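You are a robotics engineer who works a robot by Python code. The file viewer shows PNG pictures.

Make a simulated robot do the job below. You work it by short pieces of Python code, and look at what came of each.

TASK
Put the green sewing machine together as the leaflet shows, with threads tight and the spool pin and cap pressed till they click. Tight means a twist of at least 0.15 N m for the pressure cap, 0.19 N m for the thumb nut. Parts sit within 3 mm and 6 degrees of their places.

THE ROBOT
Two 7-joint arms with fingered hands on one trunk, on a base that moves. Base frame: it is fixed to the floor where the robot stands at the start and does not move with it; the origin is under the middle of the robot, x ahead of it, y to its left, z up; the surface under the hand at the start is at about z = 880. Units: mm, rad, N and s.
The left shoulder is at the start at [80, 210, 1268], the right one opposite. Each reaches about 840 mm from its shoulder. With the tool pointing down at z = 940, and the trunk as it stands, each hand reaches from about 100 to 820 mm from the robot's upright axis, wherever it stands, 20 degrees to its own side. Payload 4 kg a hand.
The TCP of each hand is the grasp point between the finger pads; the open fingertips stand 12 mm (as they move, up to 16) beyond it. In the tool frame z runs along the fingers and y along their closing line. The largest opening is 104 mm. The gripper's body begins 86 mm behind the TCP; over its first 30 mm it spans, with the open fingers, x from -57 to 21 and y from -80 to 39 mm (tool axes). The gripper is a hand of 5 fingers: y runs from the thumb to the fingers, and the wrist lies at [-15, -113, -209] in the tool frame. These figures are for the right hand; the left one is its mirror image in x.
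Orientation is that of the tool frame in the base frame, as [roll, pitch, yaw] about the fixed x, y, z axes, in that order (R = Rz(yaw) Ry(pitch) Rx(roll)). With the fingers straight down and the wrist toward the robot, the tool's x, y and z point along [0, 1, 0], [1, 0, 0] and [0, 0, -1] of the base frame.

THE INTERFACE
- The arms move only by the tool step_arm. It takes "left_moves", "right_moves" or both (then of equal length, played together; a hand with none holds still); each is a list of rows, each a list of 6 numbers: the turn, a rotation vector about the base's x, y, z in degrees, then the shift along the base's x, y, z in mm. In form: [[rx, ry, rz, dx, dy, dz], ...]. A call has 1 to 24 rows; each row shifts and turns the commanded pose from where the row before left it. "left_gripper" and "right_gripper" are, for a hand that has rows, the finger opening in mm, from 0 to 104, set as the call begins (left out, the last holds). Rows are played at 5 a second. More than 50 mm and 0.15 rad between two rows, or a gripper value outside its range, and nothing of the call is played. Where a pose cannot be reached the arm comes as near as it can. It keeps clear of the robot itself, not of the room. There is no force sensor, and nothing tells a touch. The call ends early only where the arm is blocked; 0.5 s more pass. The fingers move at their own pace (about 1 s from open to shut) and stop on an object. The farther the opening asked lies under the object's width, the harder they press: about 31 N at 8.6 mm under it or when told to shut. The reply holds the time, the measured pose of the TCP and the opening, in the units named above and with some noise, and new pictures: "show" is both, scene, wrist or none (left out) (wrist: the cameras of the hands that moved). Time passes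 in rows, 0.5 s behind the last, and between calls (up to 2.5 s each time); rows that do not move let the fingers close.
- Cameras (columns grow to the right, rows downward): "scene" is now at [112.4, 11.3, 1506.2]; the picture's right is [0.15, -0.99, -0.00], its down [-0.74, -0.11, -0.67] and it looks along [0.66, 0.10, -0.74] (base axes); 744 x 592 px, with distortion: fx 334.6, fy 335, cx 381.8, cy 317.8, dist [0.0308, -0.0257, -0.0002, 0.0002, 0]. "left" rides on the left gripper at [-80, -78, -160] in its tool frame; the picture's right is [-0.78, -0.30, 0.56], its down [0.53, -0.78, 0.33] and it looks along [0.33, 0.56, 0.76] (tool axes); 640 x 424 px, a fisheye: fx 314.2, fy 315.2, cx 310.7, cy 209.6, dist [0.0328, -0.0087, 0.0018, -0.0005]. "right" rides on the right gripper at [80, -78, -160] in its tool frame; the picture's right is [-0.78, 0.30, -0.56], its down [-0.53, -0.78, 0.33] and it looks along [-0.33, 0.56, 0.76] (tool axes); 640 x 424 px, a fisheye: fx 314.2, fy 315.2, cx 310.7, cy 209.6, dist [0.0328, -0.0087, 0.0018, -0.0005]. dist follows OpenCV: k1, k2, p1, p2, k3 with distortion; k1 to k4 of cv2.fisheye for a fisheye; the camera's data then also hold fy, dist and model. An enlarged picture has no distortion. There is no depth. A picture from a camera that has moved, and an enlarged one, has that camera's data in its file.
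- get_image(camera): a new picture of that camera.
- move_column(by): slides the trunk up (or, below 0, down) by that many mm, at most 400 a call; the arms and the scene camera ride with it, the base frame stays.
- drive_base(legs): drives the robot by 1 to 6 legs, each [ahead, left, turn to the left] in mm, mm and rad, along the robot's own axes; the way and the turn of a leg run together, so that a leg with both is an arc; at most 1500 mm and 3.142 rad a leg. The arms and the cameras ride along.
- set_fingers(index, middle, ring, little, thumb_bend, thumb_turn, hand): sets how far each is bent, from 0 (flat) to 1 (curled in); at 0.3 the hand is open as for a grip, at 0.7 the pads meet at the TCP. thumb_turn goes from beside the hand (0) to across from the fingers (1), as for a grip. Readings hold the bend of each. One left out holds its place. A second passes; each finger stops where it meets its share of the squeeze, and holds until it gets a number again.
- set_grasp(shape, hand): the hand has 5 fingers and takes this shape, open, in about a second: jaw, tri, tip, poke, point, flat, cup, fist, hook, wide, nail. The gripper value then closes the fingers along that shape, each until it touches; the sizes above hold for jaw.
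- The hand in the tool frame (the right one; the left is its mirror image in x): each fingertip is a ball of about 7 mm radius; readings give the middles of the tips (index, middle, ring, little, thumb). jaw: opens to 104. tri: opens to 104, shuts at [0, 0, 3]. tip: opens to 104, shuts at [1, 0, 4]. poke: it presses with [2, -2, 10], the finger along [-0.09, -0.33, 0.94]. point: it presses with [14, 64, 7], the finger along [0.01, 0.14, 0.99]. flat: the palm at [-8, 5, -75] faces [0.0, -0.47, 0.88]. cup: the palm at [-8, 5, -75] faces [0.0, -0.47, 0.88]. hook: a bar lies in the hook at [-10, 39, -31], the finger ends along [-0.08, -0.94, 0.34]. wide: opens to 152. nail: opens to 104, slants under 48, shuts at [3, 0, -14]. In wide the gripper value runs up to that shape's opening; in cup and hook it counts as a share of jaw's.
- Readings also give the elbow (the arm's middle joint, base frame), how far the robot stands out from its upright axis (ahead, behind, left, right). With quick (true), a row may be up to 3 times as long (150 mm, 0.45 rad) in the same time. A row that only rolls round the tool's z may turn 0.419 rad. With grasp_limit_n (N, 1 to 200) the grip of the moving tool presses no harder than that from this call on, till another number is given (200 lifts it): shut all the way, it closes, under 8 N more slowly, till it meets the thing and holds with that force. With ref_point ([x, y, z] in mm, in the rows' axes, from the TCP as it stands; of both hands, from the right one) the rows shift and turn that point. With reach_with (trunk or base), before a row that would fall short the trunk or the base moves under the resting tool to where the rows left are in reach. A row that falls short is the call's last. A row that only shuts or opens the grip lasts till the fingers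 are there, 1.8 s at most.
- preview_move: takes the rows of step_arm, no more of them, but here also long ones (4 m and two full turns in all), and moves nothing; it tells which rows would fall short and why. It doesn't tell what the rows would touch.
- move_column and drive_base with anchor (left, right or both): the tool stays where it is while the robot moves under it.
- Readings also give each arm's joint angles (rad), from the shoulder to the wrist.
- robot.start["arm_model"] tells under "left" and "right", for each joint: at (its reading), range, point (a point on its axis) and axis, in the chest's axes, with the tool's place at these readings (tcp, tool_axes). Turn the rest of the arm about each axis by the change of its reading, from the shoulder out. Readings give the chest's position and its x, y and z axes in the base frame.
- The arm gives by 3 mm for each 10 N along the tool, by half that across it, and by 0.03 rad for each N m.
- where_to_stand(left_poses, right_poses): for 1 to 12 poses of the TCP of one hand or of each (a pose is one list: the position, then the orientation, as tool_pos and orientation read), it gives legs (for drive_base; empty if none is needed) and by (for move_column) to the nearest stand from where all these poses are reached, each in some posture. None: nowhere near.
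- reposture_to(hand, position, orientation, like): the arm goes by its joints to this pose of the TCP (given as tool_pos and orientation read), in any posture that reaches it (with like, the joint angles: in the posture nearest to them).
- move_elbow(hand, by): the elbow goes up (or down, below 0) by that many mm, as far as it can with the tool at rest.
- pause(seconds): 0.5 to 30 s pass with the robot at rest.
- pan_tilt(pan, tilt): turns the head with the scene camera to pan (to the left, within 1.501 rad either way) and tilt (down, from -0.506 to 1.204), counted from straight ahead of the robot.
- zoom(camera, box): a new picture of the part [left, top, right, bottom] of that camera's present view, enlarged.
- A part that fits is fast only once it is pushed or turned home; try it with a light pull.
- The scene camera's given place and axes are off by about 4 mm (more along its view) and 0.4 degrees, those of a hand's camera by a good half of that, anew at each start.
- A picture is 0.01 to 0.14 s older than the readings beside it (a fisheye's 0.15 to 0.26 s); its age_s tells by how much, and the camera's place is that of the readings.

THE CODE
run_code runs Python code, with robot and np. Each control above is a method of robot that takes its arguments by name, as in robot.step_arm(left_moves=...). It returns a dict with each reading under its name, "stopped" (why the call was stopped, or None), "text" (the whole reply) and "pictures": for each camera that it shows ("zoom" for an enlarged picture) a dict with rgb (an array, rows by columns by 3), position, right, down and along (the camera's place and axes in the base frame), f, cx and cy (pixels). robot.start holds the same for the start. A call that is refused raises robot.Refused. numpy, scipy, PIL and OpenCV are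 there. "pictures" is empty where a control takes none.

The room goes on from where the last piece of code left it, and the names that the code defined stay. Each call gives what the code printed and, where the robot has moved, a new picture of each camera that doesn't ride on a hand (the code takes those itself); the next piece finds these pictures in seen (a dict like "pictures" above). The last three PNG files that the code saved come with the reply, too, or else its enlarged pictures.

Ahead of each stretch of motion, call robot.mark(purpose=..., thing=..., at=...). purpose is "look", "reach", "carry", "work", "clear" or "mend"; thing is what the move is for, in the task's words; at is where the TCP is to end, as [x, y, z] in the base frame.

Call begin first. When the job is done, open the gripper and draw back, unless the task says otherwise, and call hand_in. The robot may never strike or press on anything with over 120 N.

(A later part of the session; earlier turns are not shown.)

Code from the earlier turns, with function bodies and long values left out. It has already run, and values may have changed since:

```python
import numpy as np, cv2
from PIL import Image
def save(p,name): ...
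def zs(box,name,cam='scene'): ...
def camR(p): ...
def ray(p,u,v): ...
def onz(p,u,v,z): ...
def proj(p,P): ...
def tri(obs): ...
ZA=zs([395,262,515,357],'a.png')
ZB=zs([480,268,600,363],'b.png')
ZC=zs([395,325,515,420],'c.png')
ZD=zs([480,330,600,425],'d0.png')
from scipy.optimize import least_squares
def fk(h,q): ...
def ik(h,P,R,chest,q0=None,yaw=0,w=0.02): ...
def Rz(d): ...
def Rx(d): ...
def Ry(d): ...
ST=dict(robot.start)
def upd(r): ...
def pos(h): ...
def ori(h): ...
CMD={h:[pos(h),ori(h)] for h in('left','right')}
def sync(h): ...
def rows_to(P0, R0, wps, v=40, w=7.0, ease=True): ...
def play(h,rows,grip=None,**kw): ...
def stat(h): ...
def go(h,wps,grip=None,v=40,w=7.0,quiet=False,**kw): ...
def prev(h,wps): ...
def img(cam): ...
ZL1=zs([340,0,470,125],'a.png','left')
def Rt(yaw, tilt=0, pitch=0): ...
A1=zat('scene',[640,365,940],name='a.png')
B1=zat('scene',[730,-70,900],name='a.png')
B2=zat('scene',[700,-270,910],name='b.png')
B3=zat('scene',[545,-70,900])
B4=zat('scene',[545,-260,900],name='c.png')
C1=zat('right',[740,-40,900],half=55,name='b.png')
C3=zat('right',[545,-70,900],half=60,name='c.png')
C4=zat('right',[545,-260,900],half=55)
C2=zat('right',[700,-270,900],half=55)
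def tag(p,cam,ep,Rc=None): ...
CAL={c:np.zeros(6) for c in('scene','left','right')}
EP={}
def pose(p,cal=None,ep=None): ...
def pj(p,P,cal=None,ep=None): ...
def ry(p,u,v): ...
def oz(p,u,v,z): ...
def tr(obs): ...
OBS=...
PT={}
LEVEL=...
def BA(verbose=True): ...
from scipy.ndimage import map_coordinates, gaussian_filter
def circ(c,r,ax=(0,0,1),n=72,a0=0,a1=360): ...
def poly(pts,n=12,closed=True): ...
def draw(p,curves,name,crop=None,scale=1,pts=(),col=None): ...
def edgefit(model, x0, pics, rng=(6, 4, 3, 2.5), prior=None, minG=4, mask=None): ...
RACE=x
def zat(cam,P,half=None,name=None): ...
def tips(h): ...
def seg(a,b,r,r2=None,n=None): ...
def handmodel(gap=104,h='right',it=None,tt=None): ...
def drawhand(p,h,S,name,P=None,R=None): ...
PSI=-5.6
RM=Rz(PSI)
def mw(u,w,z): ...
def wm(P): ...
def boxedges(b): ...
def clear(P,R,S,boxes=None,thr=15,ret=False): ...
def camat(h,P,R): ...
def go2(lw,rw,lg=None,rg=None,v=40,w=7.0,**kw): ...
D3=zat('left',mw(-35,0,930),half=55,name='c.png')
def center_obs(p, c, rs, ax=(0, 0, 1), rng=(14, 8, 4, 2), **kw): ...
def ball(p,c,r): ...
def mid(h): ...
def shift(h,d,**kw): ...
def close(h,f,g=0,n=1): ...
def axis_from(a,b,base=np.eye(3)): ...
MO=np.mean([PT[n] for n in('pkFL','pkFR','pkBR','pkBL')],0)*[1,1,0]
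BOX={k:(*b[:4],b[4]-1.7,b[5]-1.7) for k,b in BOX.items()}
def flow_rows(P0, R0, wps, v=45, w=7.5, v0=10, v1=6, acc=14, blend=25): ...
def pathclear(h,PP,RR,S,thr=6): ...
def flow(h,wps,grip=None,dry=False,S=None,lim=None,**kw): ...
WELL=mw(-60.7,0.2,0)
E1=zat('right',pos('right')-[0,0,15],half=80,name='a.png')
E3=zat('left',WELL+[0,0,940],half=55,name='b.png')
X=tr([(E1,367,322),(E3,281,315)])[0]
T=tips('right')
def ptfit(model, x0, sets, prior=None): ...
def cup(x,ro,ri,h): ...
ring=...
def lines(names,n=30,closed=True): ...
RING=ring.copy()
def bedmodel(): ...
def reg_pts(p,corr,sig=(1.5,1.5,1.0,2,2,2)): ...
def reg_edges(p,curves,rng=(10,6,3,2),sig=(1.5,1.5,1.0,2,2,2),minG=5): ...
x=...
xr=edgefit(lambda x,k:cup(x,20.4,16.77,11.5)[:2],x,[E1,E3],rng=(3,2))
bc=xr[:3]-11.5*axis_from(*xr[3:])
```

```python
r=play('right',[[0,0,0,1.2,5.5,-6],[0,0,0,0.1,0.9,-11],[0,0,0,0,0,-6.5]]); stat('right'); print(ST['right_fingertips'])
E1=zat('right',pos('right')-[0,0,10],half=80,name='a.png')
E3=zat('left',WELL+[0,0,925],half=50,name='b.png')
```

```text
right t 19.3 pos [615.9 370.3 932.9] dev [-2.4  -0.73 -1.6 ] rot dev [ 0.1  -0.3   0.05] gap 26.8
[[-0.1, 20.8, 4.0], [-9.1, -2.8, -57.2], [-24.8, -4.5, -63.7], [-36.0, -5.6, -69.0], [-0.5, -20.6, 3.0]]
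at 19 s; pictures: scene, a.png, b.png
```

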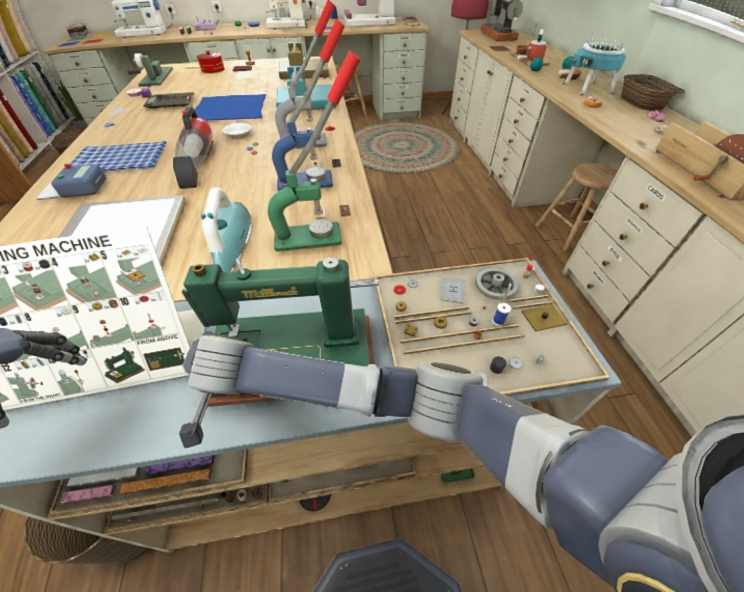

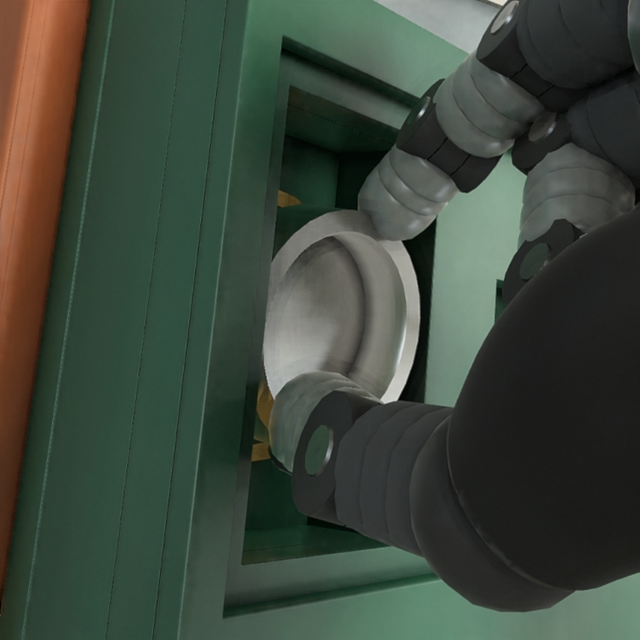

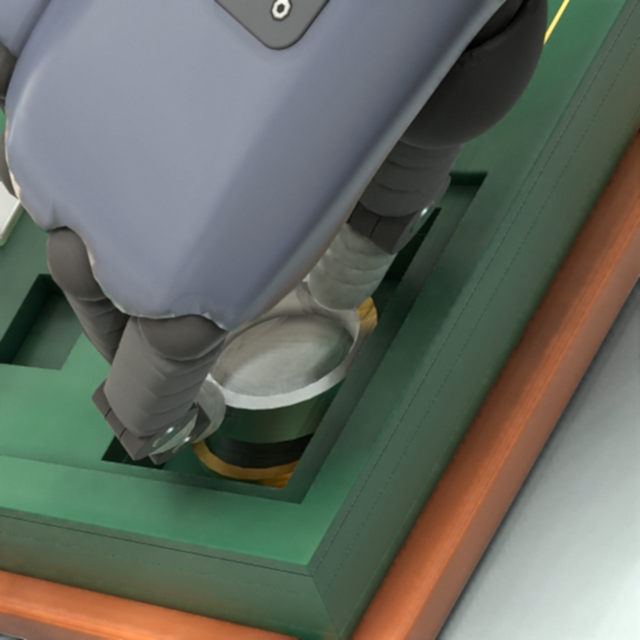

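```python
EP[E1['ep']]=EP[('right',18.4)].copy(); EP[E3['ep']]=EP[('left',18.4)].copy()
reg_edges(E1,bedmodel(),rng=(6,3,2)); reg_edges(E3,bedmodel(),rng=(6,3,2))
x0=xr+[-0.4,5.8,-23.6,0,0]
xr=edgefit(lambda x,k:cup(x,20.4,16.77,11.5)[:2],x0,[E1,E3],rng=(5,3,2))
bc=xr[:3]-11.5*axis_from(*xr[3:]); print(bc,RING)
draw(E3,cup(xr,20.4,16.77,11.5)+[circ(RING[:3],r) for r in RING[3:]]+[np.vstack(bedmodel())],'b.png',crop=(100,200,480,560),scale=2)
draw(E1,cup(xr,20.4,16.77,11.5)+[circ(RING[:3],r) for r in RING[3:]]+[np.vstack(bedmodel())],'a.png',crop=(150,80,520,560),scale=2)
```

```text
reg ('right', 19.3) [ 0.08 -0.85  1.05  0.05 -0.08 -0.18] med 0.46 n 5
reg ('left', 19.3) [ 0.22 -1.36 -0.02  0.07  5.42  0.3 ] med 0.25 n 134
fit [615.05 363.65 927.66   6.84  -7.8 ] med res 0.43 n 149
[616.61 365.02 916.35] [618.84 364.73 913.52  23.8   20.85]
at 19 s; pictures: b.png, a.png
```

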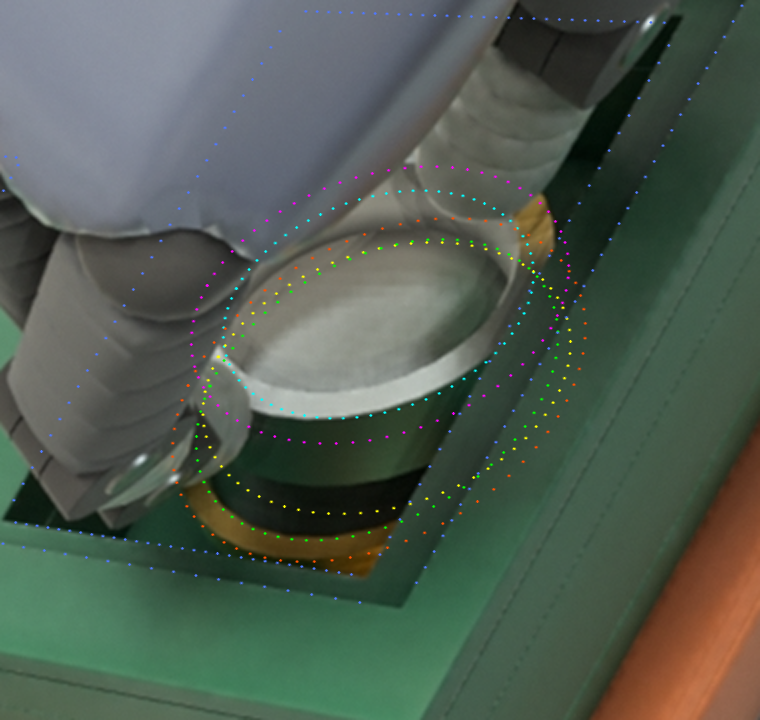

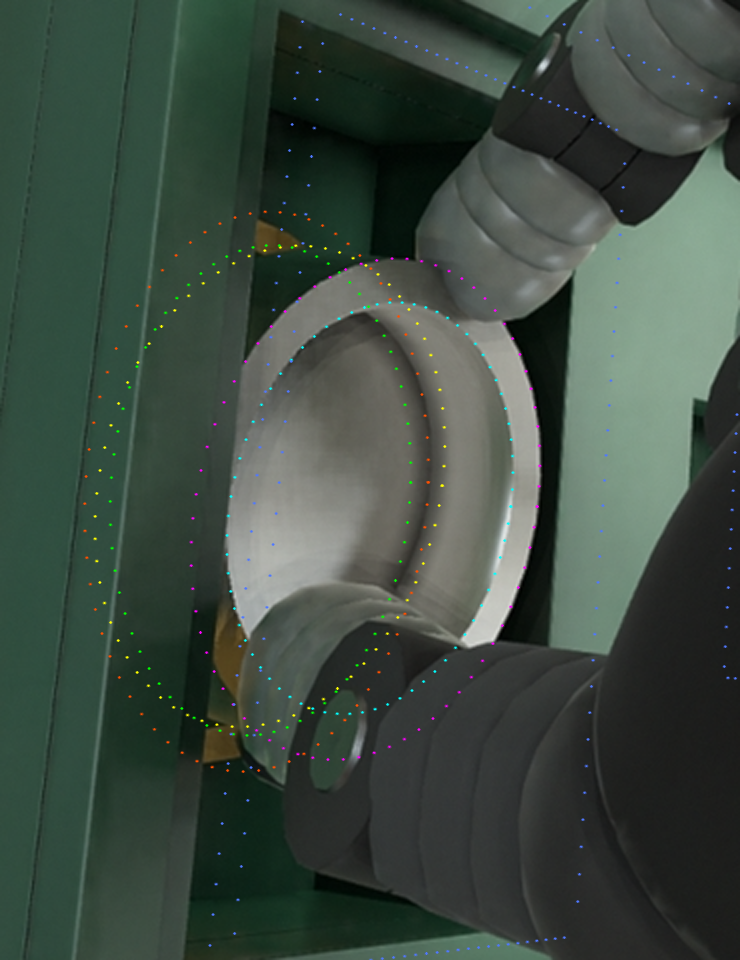

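```python
upd(robot.pause(seconds=0.5)); stat('right'); print(ST['right_fingertips'])
E1=zat('right',pos('right')-[0,0,10],half=80)
E3=zat('left',WELL+[0,0,925],half=50)
print(E1['age_s'],E3['age_s'])
EP[E1['ep']]=EP[('right',18.4)].copy(); EP[E3['ep']]=EP[('left',19.3)].copy()
reg_edges(E1,bedmodel(),rng=(10,6,3,2)); reg_edges(E3,bedmodel(),rng=(6,3,2))
xr=edgefit(lambda x,k:cup(x,20.4,16.77,11.5)[:2],xr,[E1,E3],rng=(5,3,2))
bc=xr[:3]-11.5*axis_from(*xr[3:]); print(bc,RING)
draw(E3,cup(xr,20.4,16.77,11.5)+[circ(RING[:3],r) for r in RING[3:]]+[np.vstack(bedmodel())],'b.png',crop=(100,200,480,560),scale=2)
draw(E1,cup(xr,20.4,16.77,11.5)+[circ(RING[:3],r) for r in RING[3:]]+[np.vstack(bedmodel())],'a.png',crop=(150,80,520,560),scale=2)
```

```text
right t 19.8 pos [615.9 370.3 932.9] dev [-2.4  -0.73 -1.6 ] rot dev [ 0.1  -0.3   0.05] gap 26.8
[[-0.1, 20.8, 4.0], [-9.1, -2.8, -57.2], [-24.8, -4.5, -63.7], [-36.0, -5.6, -69.0], [-0.5, -20.6, 3.0]]
0.205 0.176
reg ('right', 19.8) [-0.6  -1.92  0.71  2.5  -3.64 -0.23] med 0.27 n 90
reg ('left', 19.8) [-0.55 -2.49 -2.13  0.02  0.41  0.93] med 0.23 n 126
fit [616.01 362.9  927.34   8.47  -5.86] med res 0.22 n 134
[617.18 364.59 916.03] [618.84 364.73 913.52  23.8   20.85]
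at 20 s; pictures: scene, b.png, a.png
```

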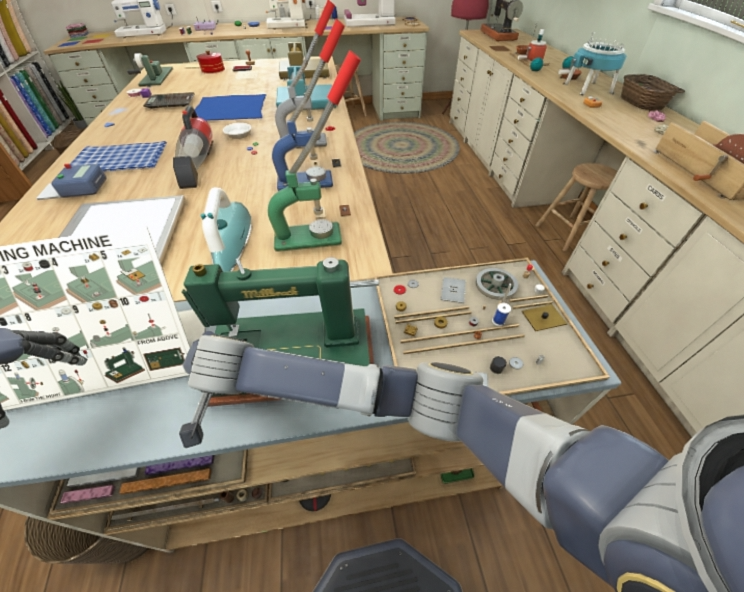

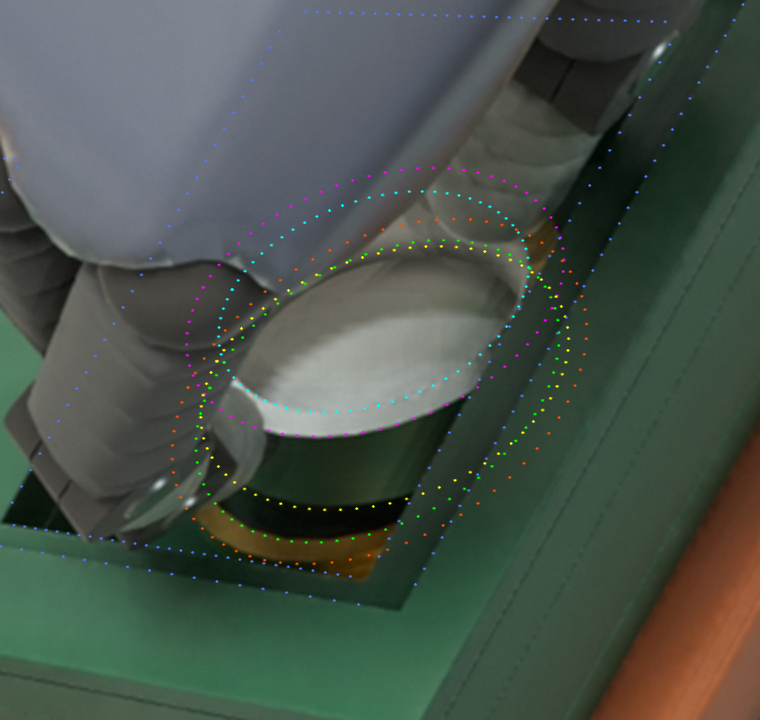

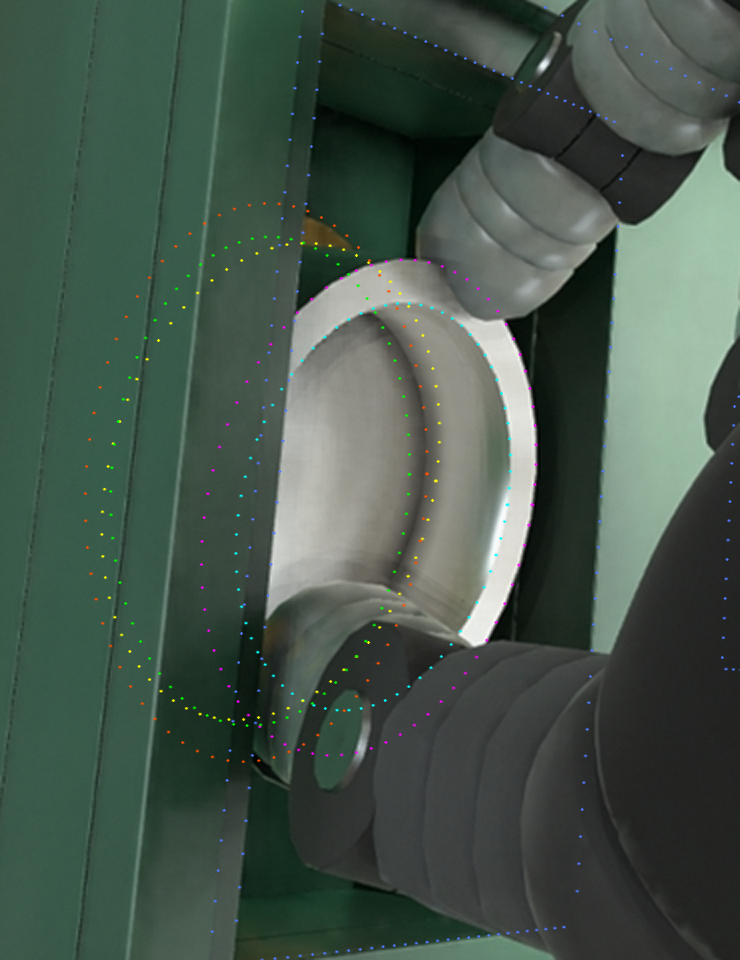

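```python
Z6=[0]*6
def nudge(h,*ds,rest=2,**kw):
    r=play(h,[[0,0,0,*d] if len(d)==3 else list(d) for d in ds]+[Z6]*rest,**kw); stat(h); return r
def look2(P,hr=80,hl=50,regit=True):
    a=zat('right',pos('right')-[0,0,8],half=hr); b=zat('left',P,half=hl)
    for p in (a,b):
        if p['ep'] not in EP:
            prevs=[k for k in EP if k[0]==p['cam']]; EP[p['ep']]=EP[max(prevs,key=lambda k:k[1])].copy()
        if regit: reg_edges(p,bedmodel(),rng=(10,6,3,2))
    return a,b
nudge('right',(2.0,0.2,0.5),(0,0,-2.5))
E1,E3=look2(WELL+[0,0,925])
xr=edgefit(lambda x,k:cup(x,20.4,16.77,11.5)[:2],xr+[1.5,0,-2,0,0],[E1,E3],rng=(8,5,3,2))
bc=xr[:3]-11.5*axis_from(*xr[3:]); print(bc,RING)
draw(E3,cup(xr,20.4,16.77,11.5)+[circ(RING[:3],r) for r in RING[3:]]+[np.vstack(bedmodel())],'b.png',crop=(100,200,480,560),scale=2)
draw(E1,cup(xr,20.4,16.77,11.5)+[circ(RING[:3],r) for r in RING[3:]]+[np.vstack(bedmodel())],'a.png',crop=(150,80,520,560),scale=2)
```

```text
right t 20.7 pos [617.  369.9 931.6] dev [-3.3  -1.33 -0.9 ] rot dev [ 0.01 -0.25  0.06] gap 26.8
reg ('right', 20.7) [-1.24 -1.76  0.09  0.02 -0.97 -0.  ] med 0.26 n 96
reg ('left', 20.7) [ 0.17 -1.89 -0.04  0.19  4.99  0.24] med 0.23 n 122
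fit [617.1  362.84 926.83   7.54  -7.49] med res 0.25 n 137
[618.59 364.34 915.52] [618.84 364.73 913.52  23.8   20.85]
at 21 s; pictures: scene, b.png, a.png
```

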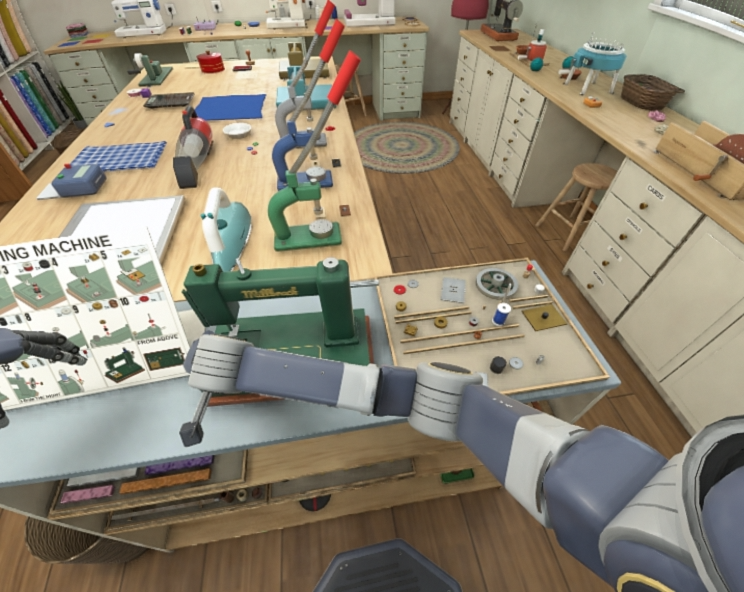

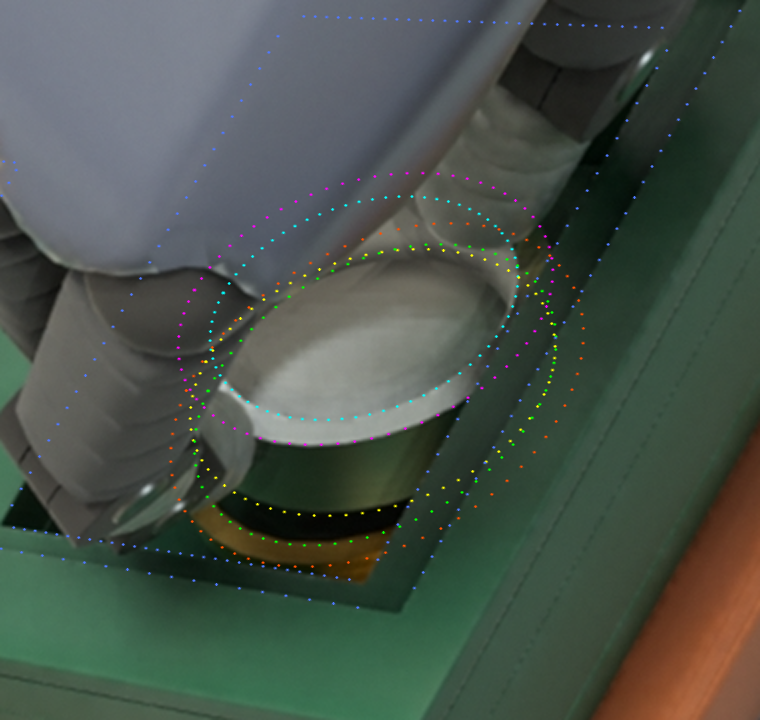

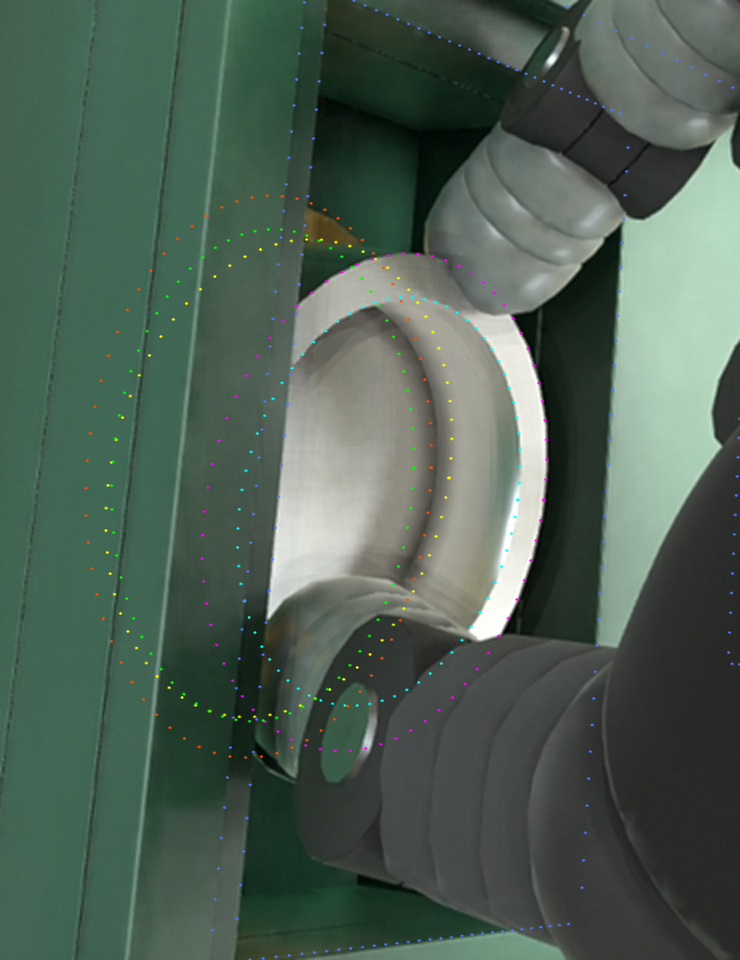

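```python
robot.mark(purpose='clear',thing='hook race',at=list(WELL+[-10,0,960]))
r=play('right',[Z6],grip=35); stat('right')
nudge('right',(-1,0,6),(-4,0,14))
E1,E3=look2(WELL+[0,0,925])
xr=edgefit(lambda x,k:cup(x,20.4,16.77,11.5)[:2],[*RING[:2],921.5,0,0],[E1,E3],rng=(8,5,3,2))
draw(E3,cup(xr,20.4,16.77,11.5)+[circ(RING[:3],r) for r in RING[3:]],'b.png',crop=(100,200,480,560),scale=2)
draw(E1,cup(xr,20.4,16.77,11.5)+[circ(RING[:3],r) for r in RING[3:]],'a.png',crop=(100,80,470,560),scale=2)
```

```text
right t 22.0 pos [617.  370.2 932. ] dev [-3.3  -1.03 -0.5 ] rot dev [ 0.1  -0.3   0.05] gap 35.4
right t 23.0 pos [613.7 369.6 952.2] dev [-1.6  -1.63 -0.3 ] rot dev [ 0.1  -0.3   0.05] gap 35.4
reg ('right', 23.0) [-0.63 -0.58  0.56  0.2  -3.51 -2.84] med 0.26 n 175
reg ('left', 23.0) [-0.41 -2.94 -2.29  0.27  0.22  0.7 ] med 0.26 n 151
fit [618.48 363.91 920.38   0.22  -0.03] med res 0.26 n 221
at 23 s; pictures: scene, b.png, a.png
```

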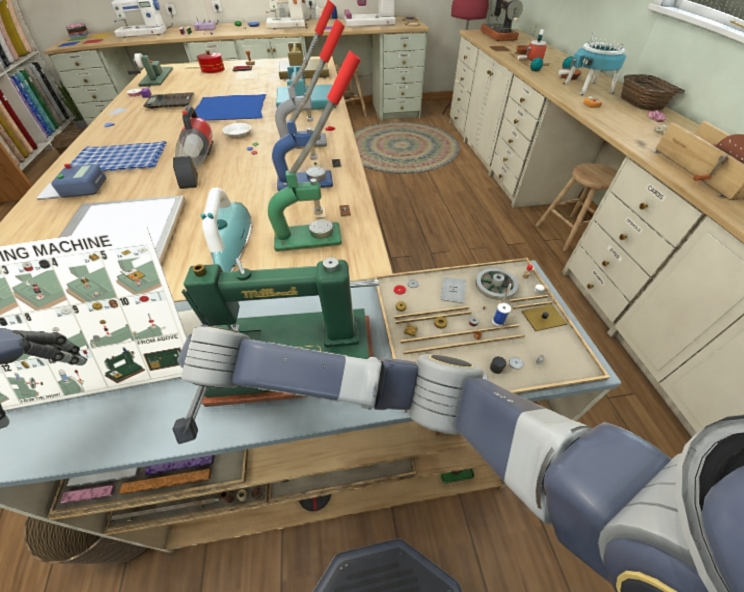

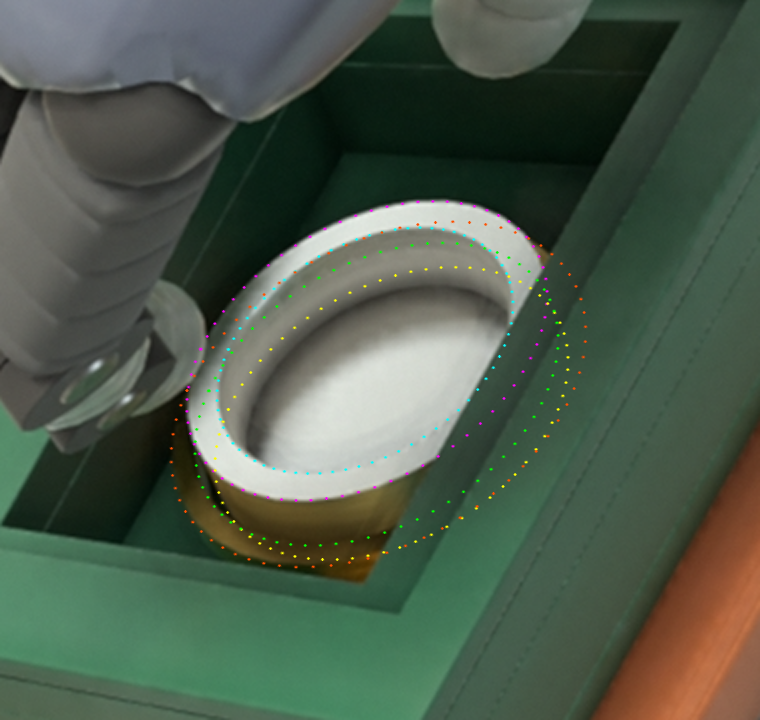

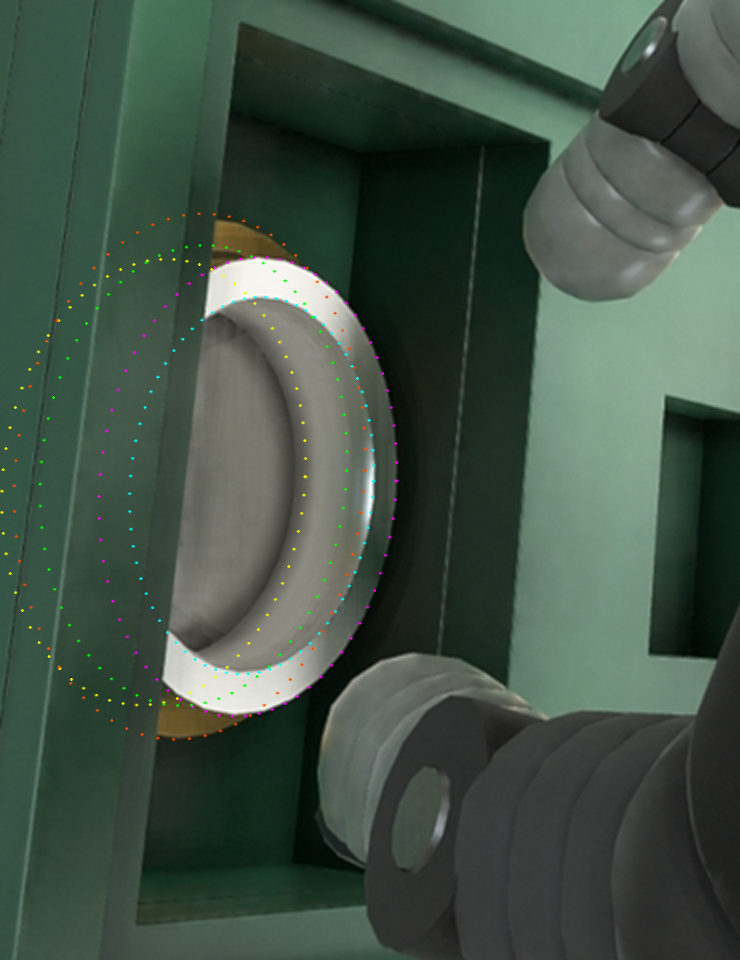

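```python
G3=zat('left',mw(-35,0,930),half=55,name='a.png')
G4=zat('left',mw(-60,-150,930),half=60,name='b.png')
G1=zat('right',mw(-40,0,930),half=130,name='c.png')
```

```text
at 23 s; pictures: a.png, b.png, c.png
```

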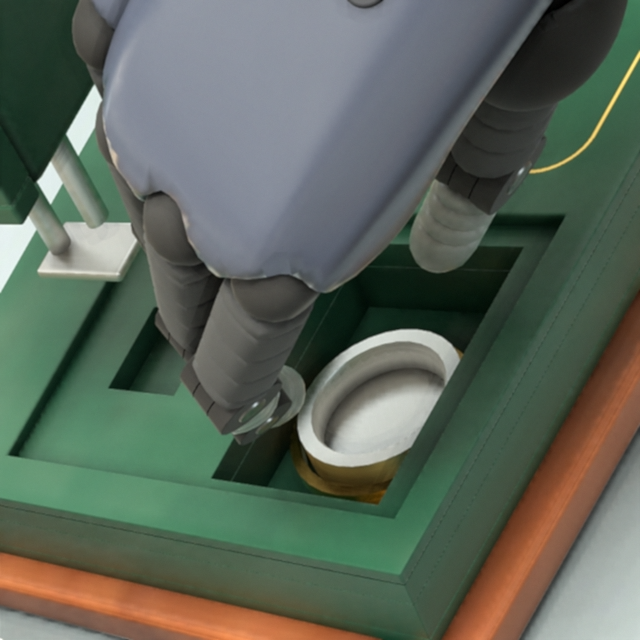

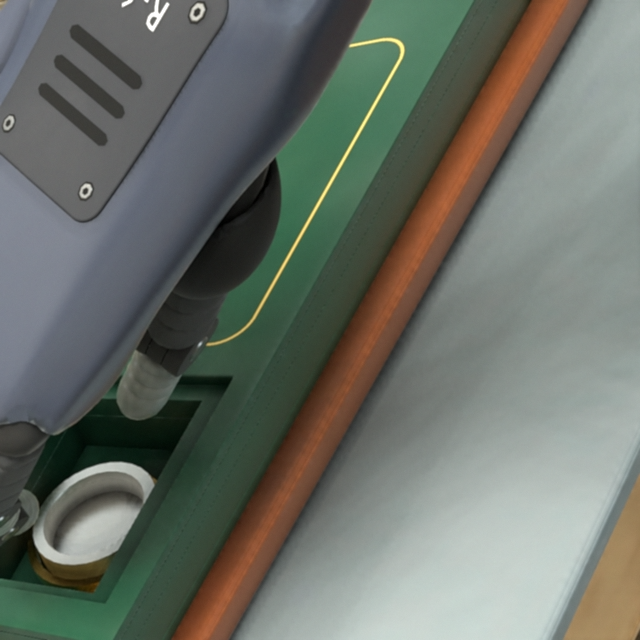

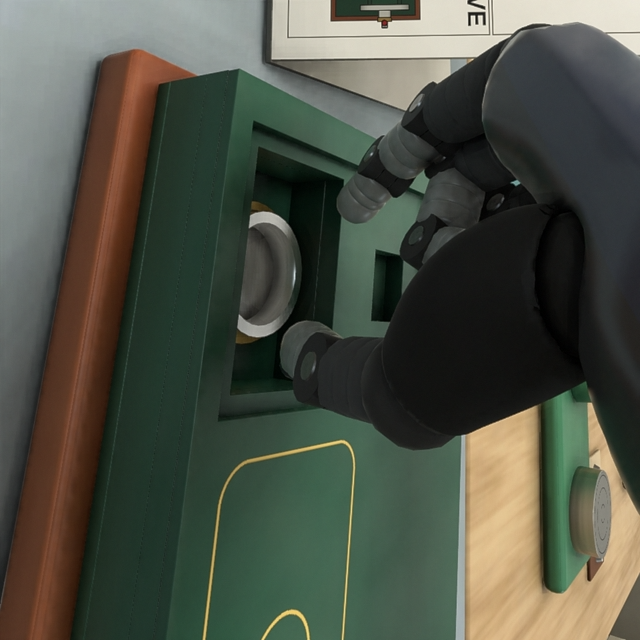

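```python
UNSET={('left',3.3),('left',10.5),('right',10.5),('right',18.4),('left',18.4)}
def BA(verbose=False):
    names=list(OBS); eps=sorted({o[0]['ep'] for n in names for o in OBS[n]},key=str); cams=list(CAL)
    X0=np.array([PT[n] if n in PT else tr(OBS[n])[0] for n in names])
    def un(x):
        cal={c:x[6*i:6*i+6] for i,c in enumerate(cams)}; k=18
        ep={e:x[k+6*i:k+6*i+6] for i,e in enumerate(eps)}; k+=6*len(eps)
        return cal,ep,x[k:].reshape(-1,3)
    pics={}
    for i,n in enumerate(names):
        for p,u,v in OBS[n]: pics.setdefault(id(p),[p,[],[]]); pics[id(p)][1].append(i); pics[id(p)][2].append((u,v))
    lv=[[names.index(n) for n in g] for g in LEVEL]
    def f(x):
        cal,ep,X=un(x); res=[]
        for p,ii,uv in pics.values(): res.append((pj(p,X[ii],cal,ep)-np.array(uv)).ravel()/1.0)
        for c in cams: res.append(cal[c]/(np.array([3,3,4,5,5,5]) if c=='scene' else np.array([1.7,1.7,2,3,3,3])))
        for e in eps:
            k=2.0 if e[1]<6 else 1.0
            res.append(ep[e]/(np.array([4,4,4,6,6,6]) if e in UNSET else np.array([0.5*k*k,0.5*k*k,0.4,1,1,1.0*k])))
        for g in lv: res.append((X[g,2]-X[g,2].mean())/0.1)
        return np.concatenate(res)
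    x0=np.r_[np.concatenate([CAL[c] for c in cams]),np.concatenate([EP.get(e,np.zeros(6)) for e in eps]),X0.ravel()]
    s=least_squares(f,x0,loss='soft_l1',f_scale=2.0,max_nfev=30)
    cal,ep,X=un(s.x); CAL.update(cal); EP.update(ep)
    for n,x in zip(names,X): PT[n]=x
    for c in cams: print(c,CAL[c])
    for e in eps: print(e,EP[e])
    for n in names:
        r_=[round(float(np.linalg.norm(pj(p,PT[n])[0]-(u,v))),1) for p,u,v in OBS[n]]
        if verbose or max(r_)>2.5: print(n,PT[n],r_)
for n,uv in dict(wFL=(220.3,90.3),wBL=(374.8,150.3),wFR=(167.8,542.8),pkFL=(432.3,277.8),pkFR=(423.8,407.3)).items(): OBS[n].append((E1,*uv))
for n,uv in dict(bedFL=(239,69),recFL=(253,121),recFR=(219,421),wFL=(258,147),wFR=(231,395),bedFLlow=(160,84)).items(): OBS[n].append((G1,*uv))
for n,uv in dict(recFL=(394,518),recFR=(566,214),recBL=(7,455),pkBL=(108,388),wBL=(211,478),wFR=(523,247),wFL=(378,504),footFL=(119,276),footBL=(37,271)).items(): OBS[n].append((G3,*uv))
OBS['raceS']=[(E1,*pj(E1,xr[:3])[0]),(E3,*pj(E3,xr[:3])[0])]
OBS['leafR']=[(A1,165,381),(ZL1,123,529),(G1,270,61)]
OBS.pop('leafR')
BA(True)
```

```text
scene [-1.39 -0.44 -0.4  -3.31  2.39  1.72]
left [-0.17 -0.7  -1.17  2.63  0.33 -0.16]
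right [-0.9   0.73  1.4  -0.69 -3.02  1.43]
('left', 10.5) [ 0.91  2.18  2.77  1.68  1.93 -1.  ]
('left', 23.0) [-0.07 -0.03 -0.    0.09  0.17  0.03]
('left', 3.3) [-1.14  1.26  2.08  2.52  0.32  0.73]
('right', 0) [-1.34 -1.41  0.   -0.08  0.03 -0.52]
('right', 10.5) [-0.47 -1.29 -0.36 -0.41  0.28 -0.47]
('right', 23.0) [-0.04  0.    0.1   0.16 -0.35 -0.34]
('right', 6.7) [ 0.18  0.04 -0.15  0.    0.01  0.42]
('scene', 0) [ 0.19 -0.11 -0.05 -0.34  0.09  0.33]
('scene', 10.5) [-0.04  0.03 -0.02  0.12  0.15  0.  ]
('scene', 3.3) [ 0.16 -0.32  0.1   0.05 -0.29  0.54]
('scene', 6.7) [ 0.04  0.04 -0.01  0.21  0.07 -0.35]
felt [806.12 -15.93 892.41] [0.5, 0.7, 0.1, 0.1, 0.7]
disc1 [819.69 -55.15 892.66] [0.3, 1.0, 0.7, 0.3]
nut [747.36  -4.54 898.78] [0.3, 1.0, 0.3, 0.2]
collar [678.68 -83.58 899.36] [0.4, 2.1, 0.7, 0.3]
nph [ 778.94 -151.02  891.49] [0.8, 2.8, 0.6]
npc [ 751.14 -108.4   891.48] [0.7, 1.7, 0.8, 0.6]
bobbin [ 664.82 -159.36  901.13] [0.2, 1.6, 0.3]
spool [ 656.86 -218.97  939.83] [0.4, 0.5, 0.2, 0.2]
wheel [ 773.11 -265.06  917.37] [0.4, 0.7, 0.2, 0.4]
pin [ 700.68 -246.34  964.16] [0.3, 0.0, 0.2]
disc2 [ 541.52 -206.84  892.65] [0.6, 0.1, 0.8, 0.1]
fp1 [526.84 -29.63 891.47] [1.1, 0.7, 0.5]
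fp2 [ 493.31 -122.61  891.5 ] [1.9, 0.7, 1.0, 1.0]
fp3 [564.21 -43.06 891.48] [1.0, 0.2, 0.8]
fp4 [ 529.7  -136.38  891.5 ] [0.2, 0.7, 0.7, 0.8]
slBL [ 675.67 -286.96  891.93] [0.2, 0.3, 0.5]
sock [ 663.1   149.54 1131.23] [0.7, 0.4, 0.1]
shole [ 655.87   79.78 1081.92] [0.3, 0.1, 0.2]
bedBR [721.74  89.11 936.03] [0.9, 1.1, 1.3]
boss [ 685.86  360.33 1137.3 ] [0.3, 0.2]
stud [ 677.49  295.05 1150.03] [0.3, 0.3]
bedFL [585.15 423.87 936.01] [1.1, 0.7, 1.1, 0.3]
recFL [592.58 410.06 935.99] [0.5, 0.8, 0.3, 0.7, 0.9, 0.3]
recFR [584.38 327.7  936.04] [0.6, 0.9, 0.5, 0.3, 1.1, 0.3]
recBR [706.09 315.58 936.01] [0.5, 0.4, 0.8, 0.7]
recBL [714.18 397.96 936.04] [1.0, 0.8, 0.9, 0.5, 0.0]
pkFL [671.22 374.1  931.59] [0.2, 0.9, 0.3, 0.8, 0.4]
pkFR [668.63 347.31 931.53] [1.0, 1.1, 1.5, 0.3, 0.2]
pkBR [691.12 345.16 931.57] [0.5, 0.3, 0.5, 0.6]
pkBL [693.63 372.01 931.59] [0.7, 0.5, 0.2, 0.1, 0.4]
wBL [647.92 399.09 931.54] [1.2, 1.3, 0.7, 0.3, 0.4, 0.1]
wBR [640.8  327.62 931.56] [0.1, 0.9, 0.6, 0.9]
wFL [600.27 403.79 931.57] [1.0, 0.6, 0.5, 0.8, 0.7, 0.3]
wFR [593.11 332.39 931.63] [4.4, 1.3, 0.9, 1.0, 1.1, 0.2]
footFL [673.12 368.2  970.74] [0.9, 1.3, 1.5, 0.8, 1.4]
footFR [671.78 352.68 970.75] [2.3, 1.5, 1.4, 0.7]
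footBL [700.31 365.65 970.83] [2.3, 0.7, 0.7, 0.6]
bedFLlow [585.53 424.03 901.71] [1.2, 0.5, 1.8, 0.5]
race [ 510.47 -330.37  901.4 ] [0.3, 0.3, 0.2, 0.1, 0.0]
slFL [ 612.78 -290.29  891.93] [1.6, 1.2, 0.2, 0.7]
raceS [619.97 365.01 919.12] [0.6, 0.8]
at 23 s; pictures: none, as the robot has not moved
```

```python
def refresh():
    global MO,BOX,WELL,ZBED,PSI,RM
    z=np.mean([PT[n][2] for n in ('recFL','recFR','recBL','recBR')]); dz=z-BOX['bedL'][5]
    MO=np.mean([PT[n] for n in('pkFL','pkFR','pkBR','pkBL')],0)*[1,1,0]
    d=PT['recFL']+PT['recBL']-PT['recFR']-PT['recBR']; e=PT['recBL']+PT['recBR']-PT['recFL']-PT['recFR']
    PSI=(np.degrees(np.arctan2(-d[0],d[1]))+np.degrees(np.arctan2(e[1],e[0])))/2; RM=Rz(PSI)
    BOX={k:(*b[:4],b[4]+dz,b[5]+dz) for k,b in BOX.items()}; ZBED=z; WELL=mw(-60.9,0.1,0); print(MO,PSI,ZBED)
refresh()
PART={}
def fitround(n,c0,rs,pics,rng=(6,4,2)):
    x=edgefit(lambda x,k:[circ(x[:3],r) for r in x[3:]],[*c0,*rs],pics,rng=rng); PART[n]=x; return x
def crop(p,c,curves,half=70,scale=3):
    u,v=pj(p,c)[0]; im=draw(p,curves,None,crop=(max(0,u-half),max(0,v-half),max(0,u-half)+2*half,max(0,v-half)+2*half),scale=scale)
    o=np.zeros((2*half*scale,2*half*scale,3),np.uint8); o[:im.shape[0],:im.shape[1]]=im[:o.shape[0],:o.shape[1]]; return o
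def sheet(ims,name,cols=3):
    while len(ims)%cols: ims=ims+[np.zeros_like(ims[0])]
    Image.fromarray(np.vstack([np.hstack(ims[i:i+cols]) for i in range(0,len(ims),cols)])).save(name)
ZF=889.8
X=tr([(ZC,100,200),(C3,103,194)])[0]
ims=[]
for n,c0,rs,pics in [('case',X,[16,11.5],[ZC,C3,B3]),('bobbin',PT['bobbin'],[10.5,3.4],[ZA,B1,B2,ZB]),('disc1',PT['disc1'],[14,3],[ZA,B1,C1]),('disc2',PT['disc2'],[14,3],[ZD,B4,C4]),('felt',PT['felt'],[15.5,3.2],[ZA,B1,C1]),('collar',PT['collar'],[15,6],[ZA,B1,C1]),('nut',PT['nut'],[12.5,3],[ZA,B1,C1]),('spool',PT['spool'],[14,3.6],[ZB,B2,C2]),('hub',PT['wheel'],[12,6],[ZB,B2,C2])]:
    print(n,end=' '); x=fitround(n,c0,rs,pics)
    p=pics[1]; ims.append(crop(p,x[:3],[circ(x[:3],r) for r in x[3:]]+[circ([x[0],x[1],ZF],x[3])],half=70 if n!='bobbin' else 70,scale=2))
sheet(ims,'a.png')
```

```text
[681.15 359.64   0.  ] -5.666607015289475 936.0192127719334
case fit [537.7    9.59 903.19  15.67  11.44] med res 0.25 n 422
bobbin fit [ 664.62 -159.37  901.15   10.28    3.28] med res 0.25 n 576
disc1 fit [820.2  -55.29 891.97  13.92   3.32] med res 0.25 n 432
disc2 fit [ 541.89 -207.21  892.02   13.88    3.36] med res 0.25 n 432
felt fit [806.73 -16.07 891.86  15.99   3.53] med res 0.2 n 430
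collar fit [679.19 -83.86 898.13  14.87   6.36] med res 0.26 n 429
nut fit [747.25  -4.65 899.04  12.13   3.3 ] med res 0.23 n 426
spool fit [ 656.87 -219.11  939.76   14.53    3.89] med res 0.18 n 413
hub fit [ 773.2  -264.95  917.35   12.97    6.31] med res 0.25 n 432
at 23 s; pictures: a.png
```

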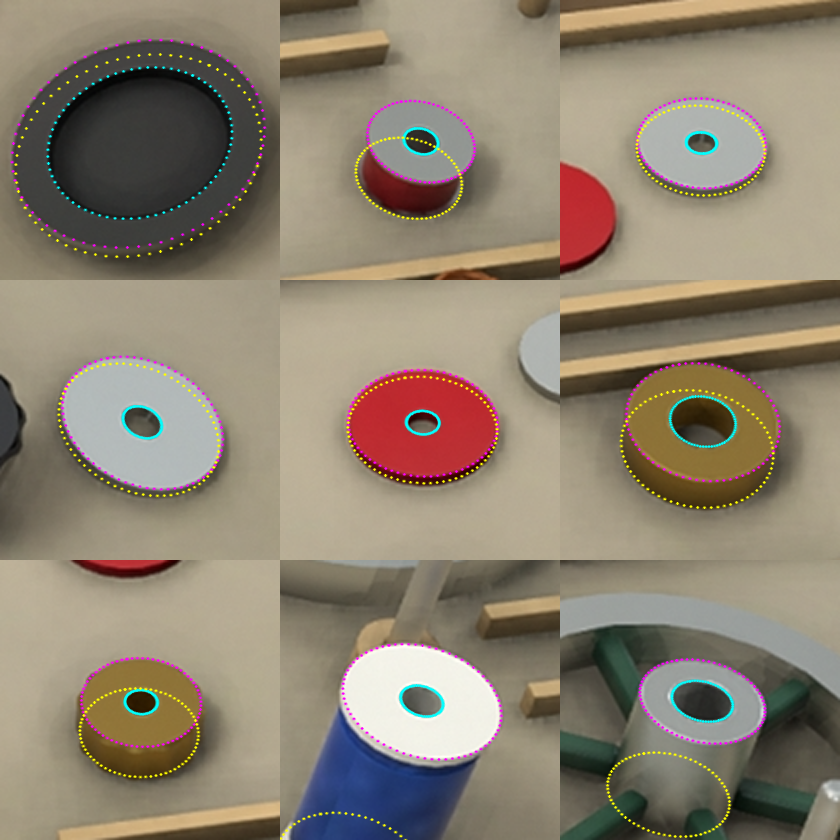

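```python
_flow=flow
def flow(h,wps,grip=None,dry=False,S=None,lim=None,rest=2,**kw):
    rows,PP,RR=flow_rows(*CMD[h],wps,**kw)
    c=pathclear(h,PP,RR,S if S is not None else handmodel(grip if grip is not None else ST[h+'_finger_gap'],h))
    print('rows',len(rows),'near',c)
    if dry:
        print(robot.preview_move(**{h+'_moves':[[float(x) for x in r_] for r_ in rows_to(*CMD[h],list(zip(PP,RR))[::-1][::max(1,int(np.ceil(len(PP)/23)))][::-1],v=1e4,w=1e3)[0]]})['text'].split('\n')[0]); return
    r=play(h,rows+[Z6]*rest,grip,**({'grasp_limit_n':lim} if lim else {})); stat(h); return r
TIPOFF=np.array([0.3,-0.5,3.5])
def tcp_for(m,R,off=None): return np.array(m,float)-R@(TIPOFF if off is None else off)
c=PART['case']; g=np.array([c[0],c[1],c[2]-5.0]); Rw=Rt(60,-27)
P=tcp_for(g,Rw)
wp=[(CMD['right'][0]+[-30,-10,25],None),([540,120,985],Rw),(P+[0,0,50],Rw),(P+[0,0,20],Rw)]
flow('right',wp,grip=44,dry=True)
robot.mark(purpose='reach',thing='bobbin case',at=list(P))
flow('right',wp,grip=44)
def seepart(h,c,rs,name='a.png',half=60,rng=(16,10,5,2),hgt=None):
    p=zat(h,c[:3],half=half); t,R=pose(p)
    x=edgefit(lambda x,k:[circ(x,r) for r in rs],c[:3],[p],rng=rng,prior=[30,30,0.05])
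    T=tips(h); draw(p,[circ(x,r) for r in rs]+[ball(p,T[0],7),ball(p,T[4],7)]+([circ(x-[0,0,hgt],rs[0])] if hgt else []),name,pts=T[[0,4]]); return x,p
x,H1=seepart('right',c,c[3:],hgt=13.4,half=70); print(mid('right'))
```

```text
rows 13 near {}
every row is in reach
rows 13 near {}
right t 26.1 pos [535.6   9.9 921.8] dev [-1.2  -0.79  0.35] rot dev [ 0.06 -0.15  0.3 ] gap 44.0
fit [538.8    9.87 903.19] med res 0.24 n 146
[536.75   8.62 918.71]
at 26 s; pictures: scene, a.png
```

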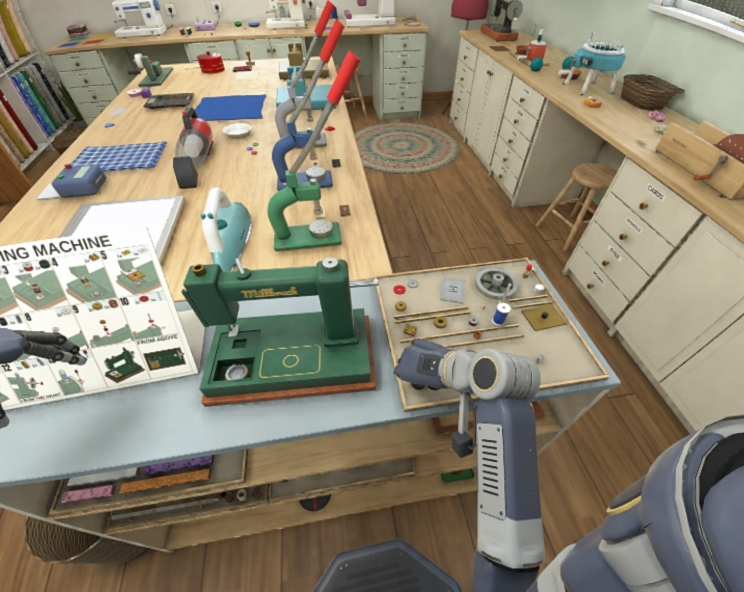

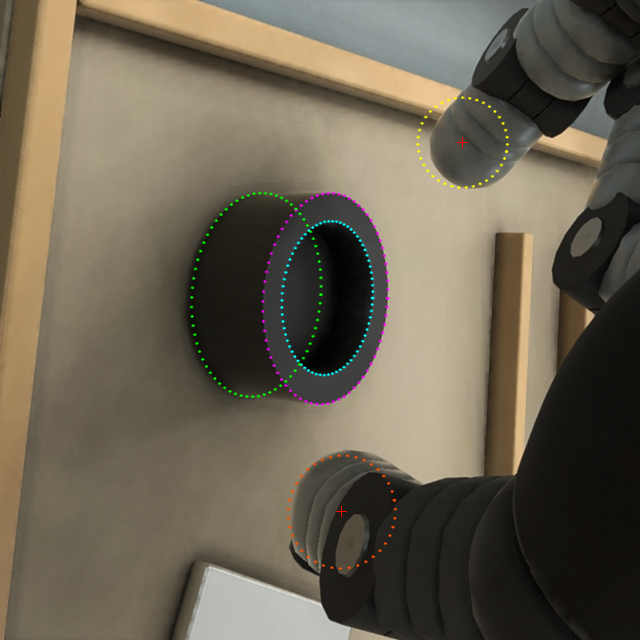

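```python
def down_to(h,m,n=3,rest=1):
    d=np.array(m,float)-mid(h); fr=[0.45,0.38,0.17] if n==3 else [0.65,0.35]
    rows=[[0,0,0,d[0]*(i==0),d[1]*(i==0),d[2]*f] for i,f in enumerate(fr)]
    play(h,rows+[Z6]*rest); print('mid',mid(h),'want',np.array(m))
OBS['case']=[center_obs(p,PART['case'][:3],PART['case'][3:],rng=(4,2)) for p in (ZC,C3,B3)]+[(H1,*pj(H1,x)[0])]
down_to('right',[538.2,9.7,898.2])
close('right',6)
H2=zat('right',pos('right'),half=70,name='a.png')
```

```text
fit [ 0.03 -0.01  1.  ] med res 0.25 n 142
fit [0.04 0.09 1.  ] med res 0.23 n 139
fit [-0.13 -0.03  1.  ] med res 0.24 n 141
mid [536.55  10.32 897.11] want [538.2   9.7 898.2]
right t 28.7 pos [535.4  11.3 900.4] dev [-2.85 -0.47 -0.54] rot dev [ 0.06 -0.15  0.3 ] gap 25.6
tips [-0.3, 20.4, 3.7] [-0.3, -21.5, 3.5] mid [536.79   9.88 897.33]
at 29 s; pictures: scene, a.png
```

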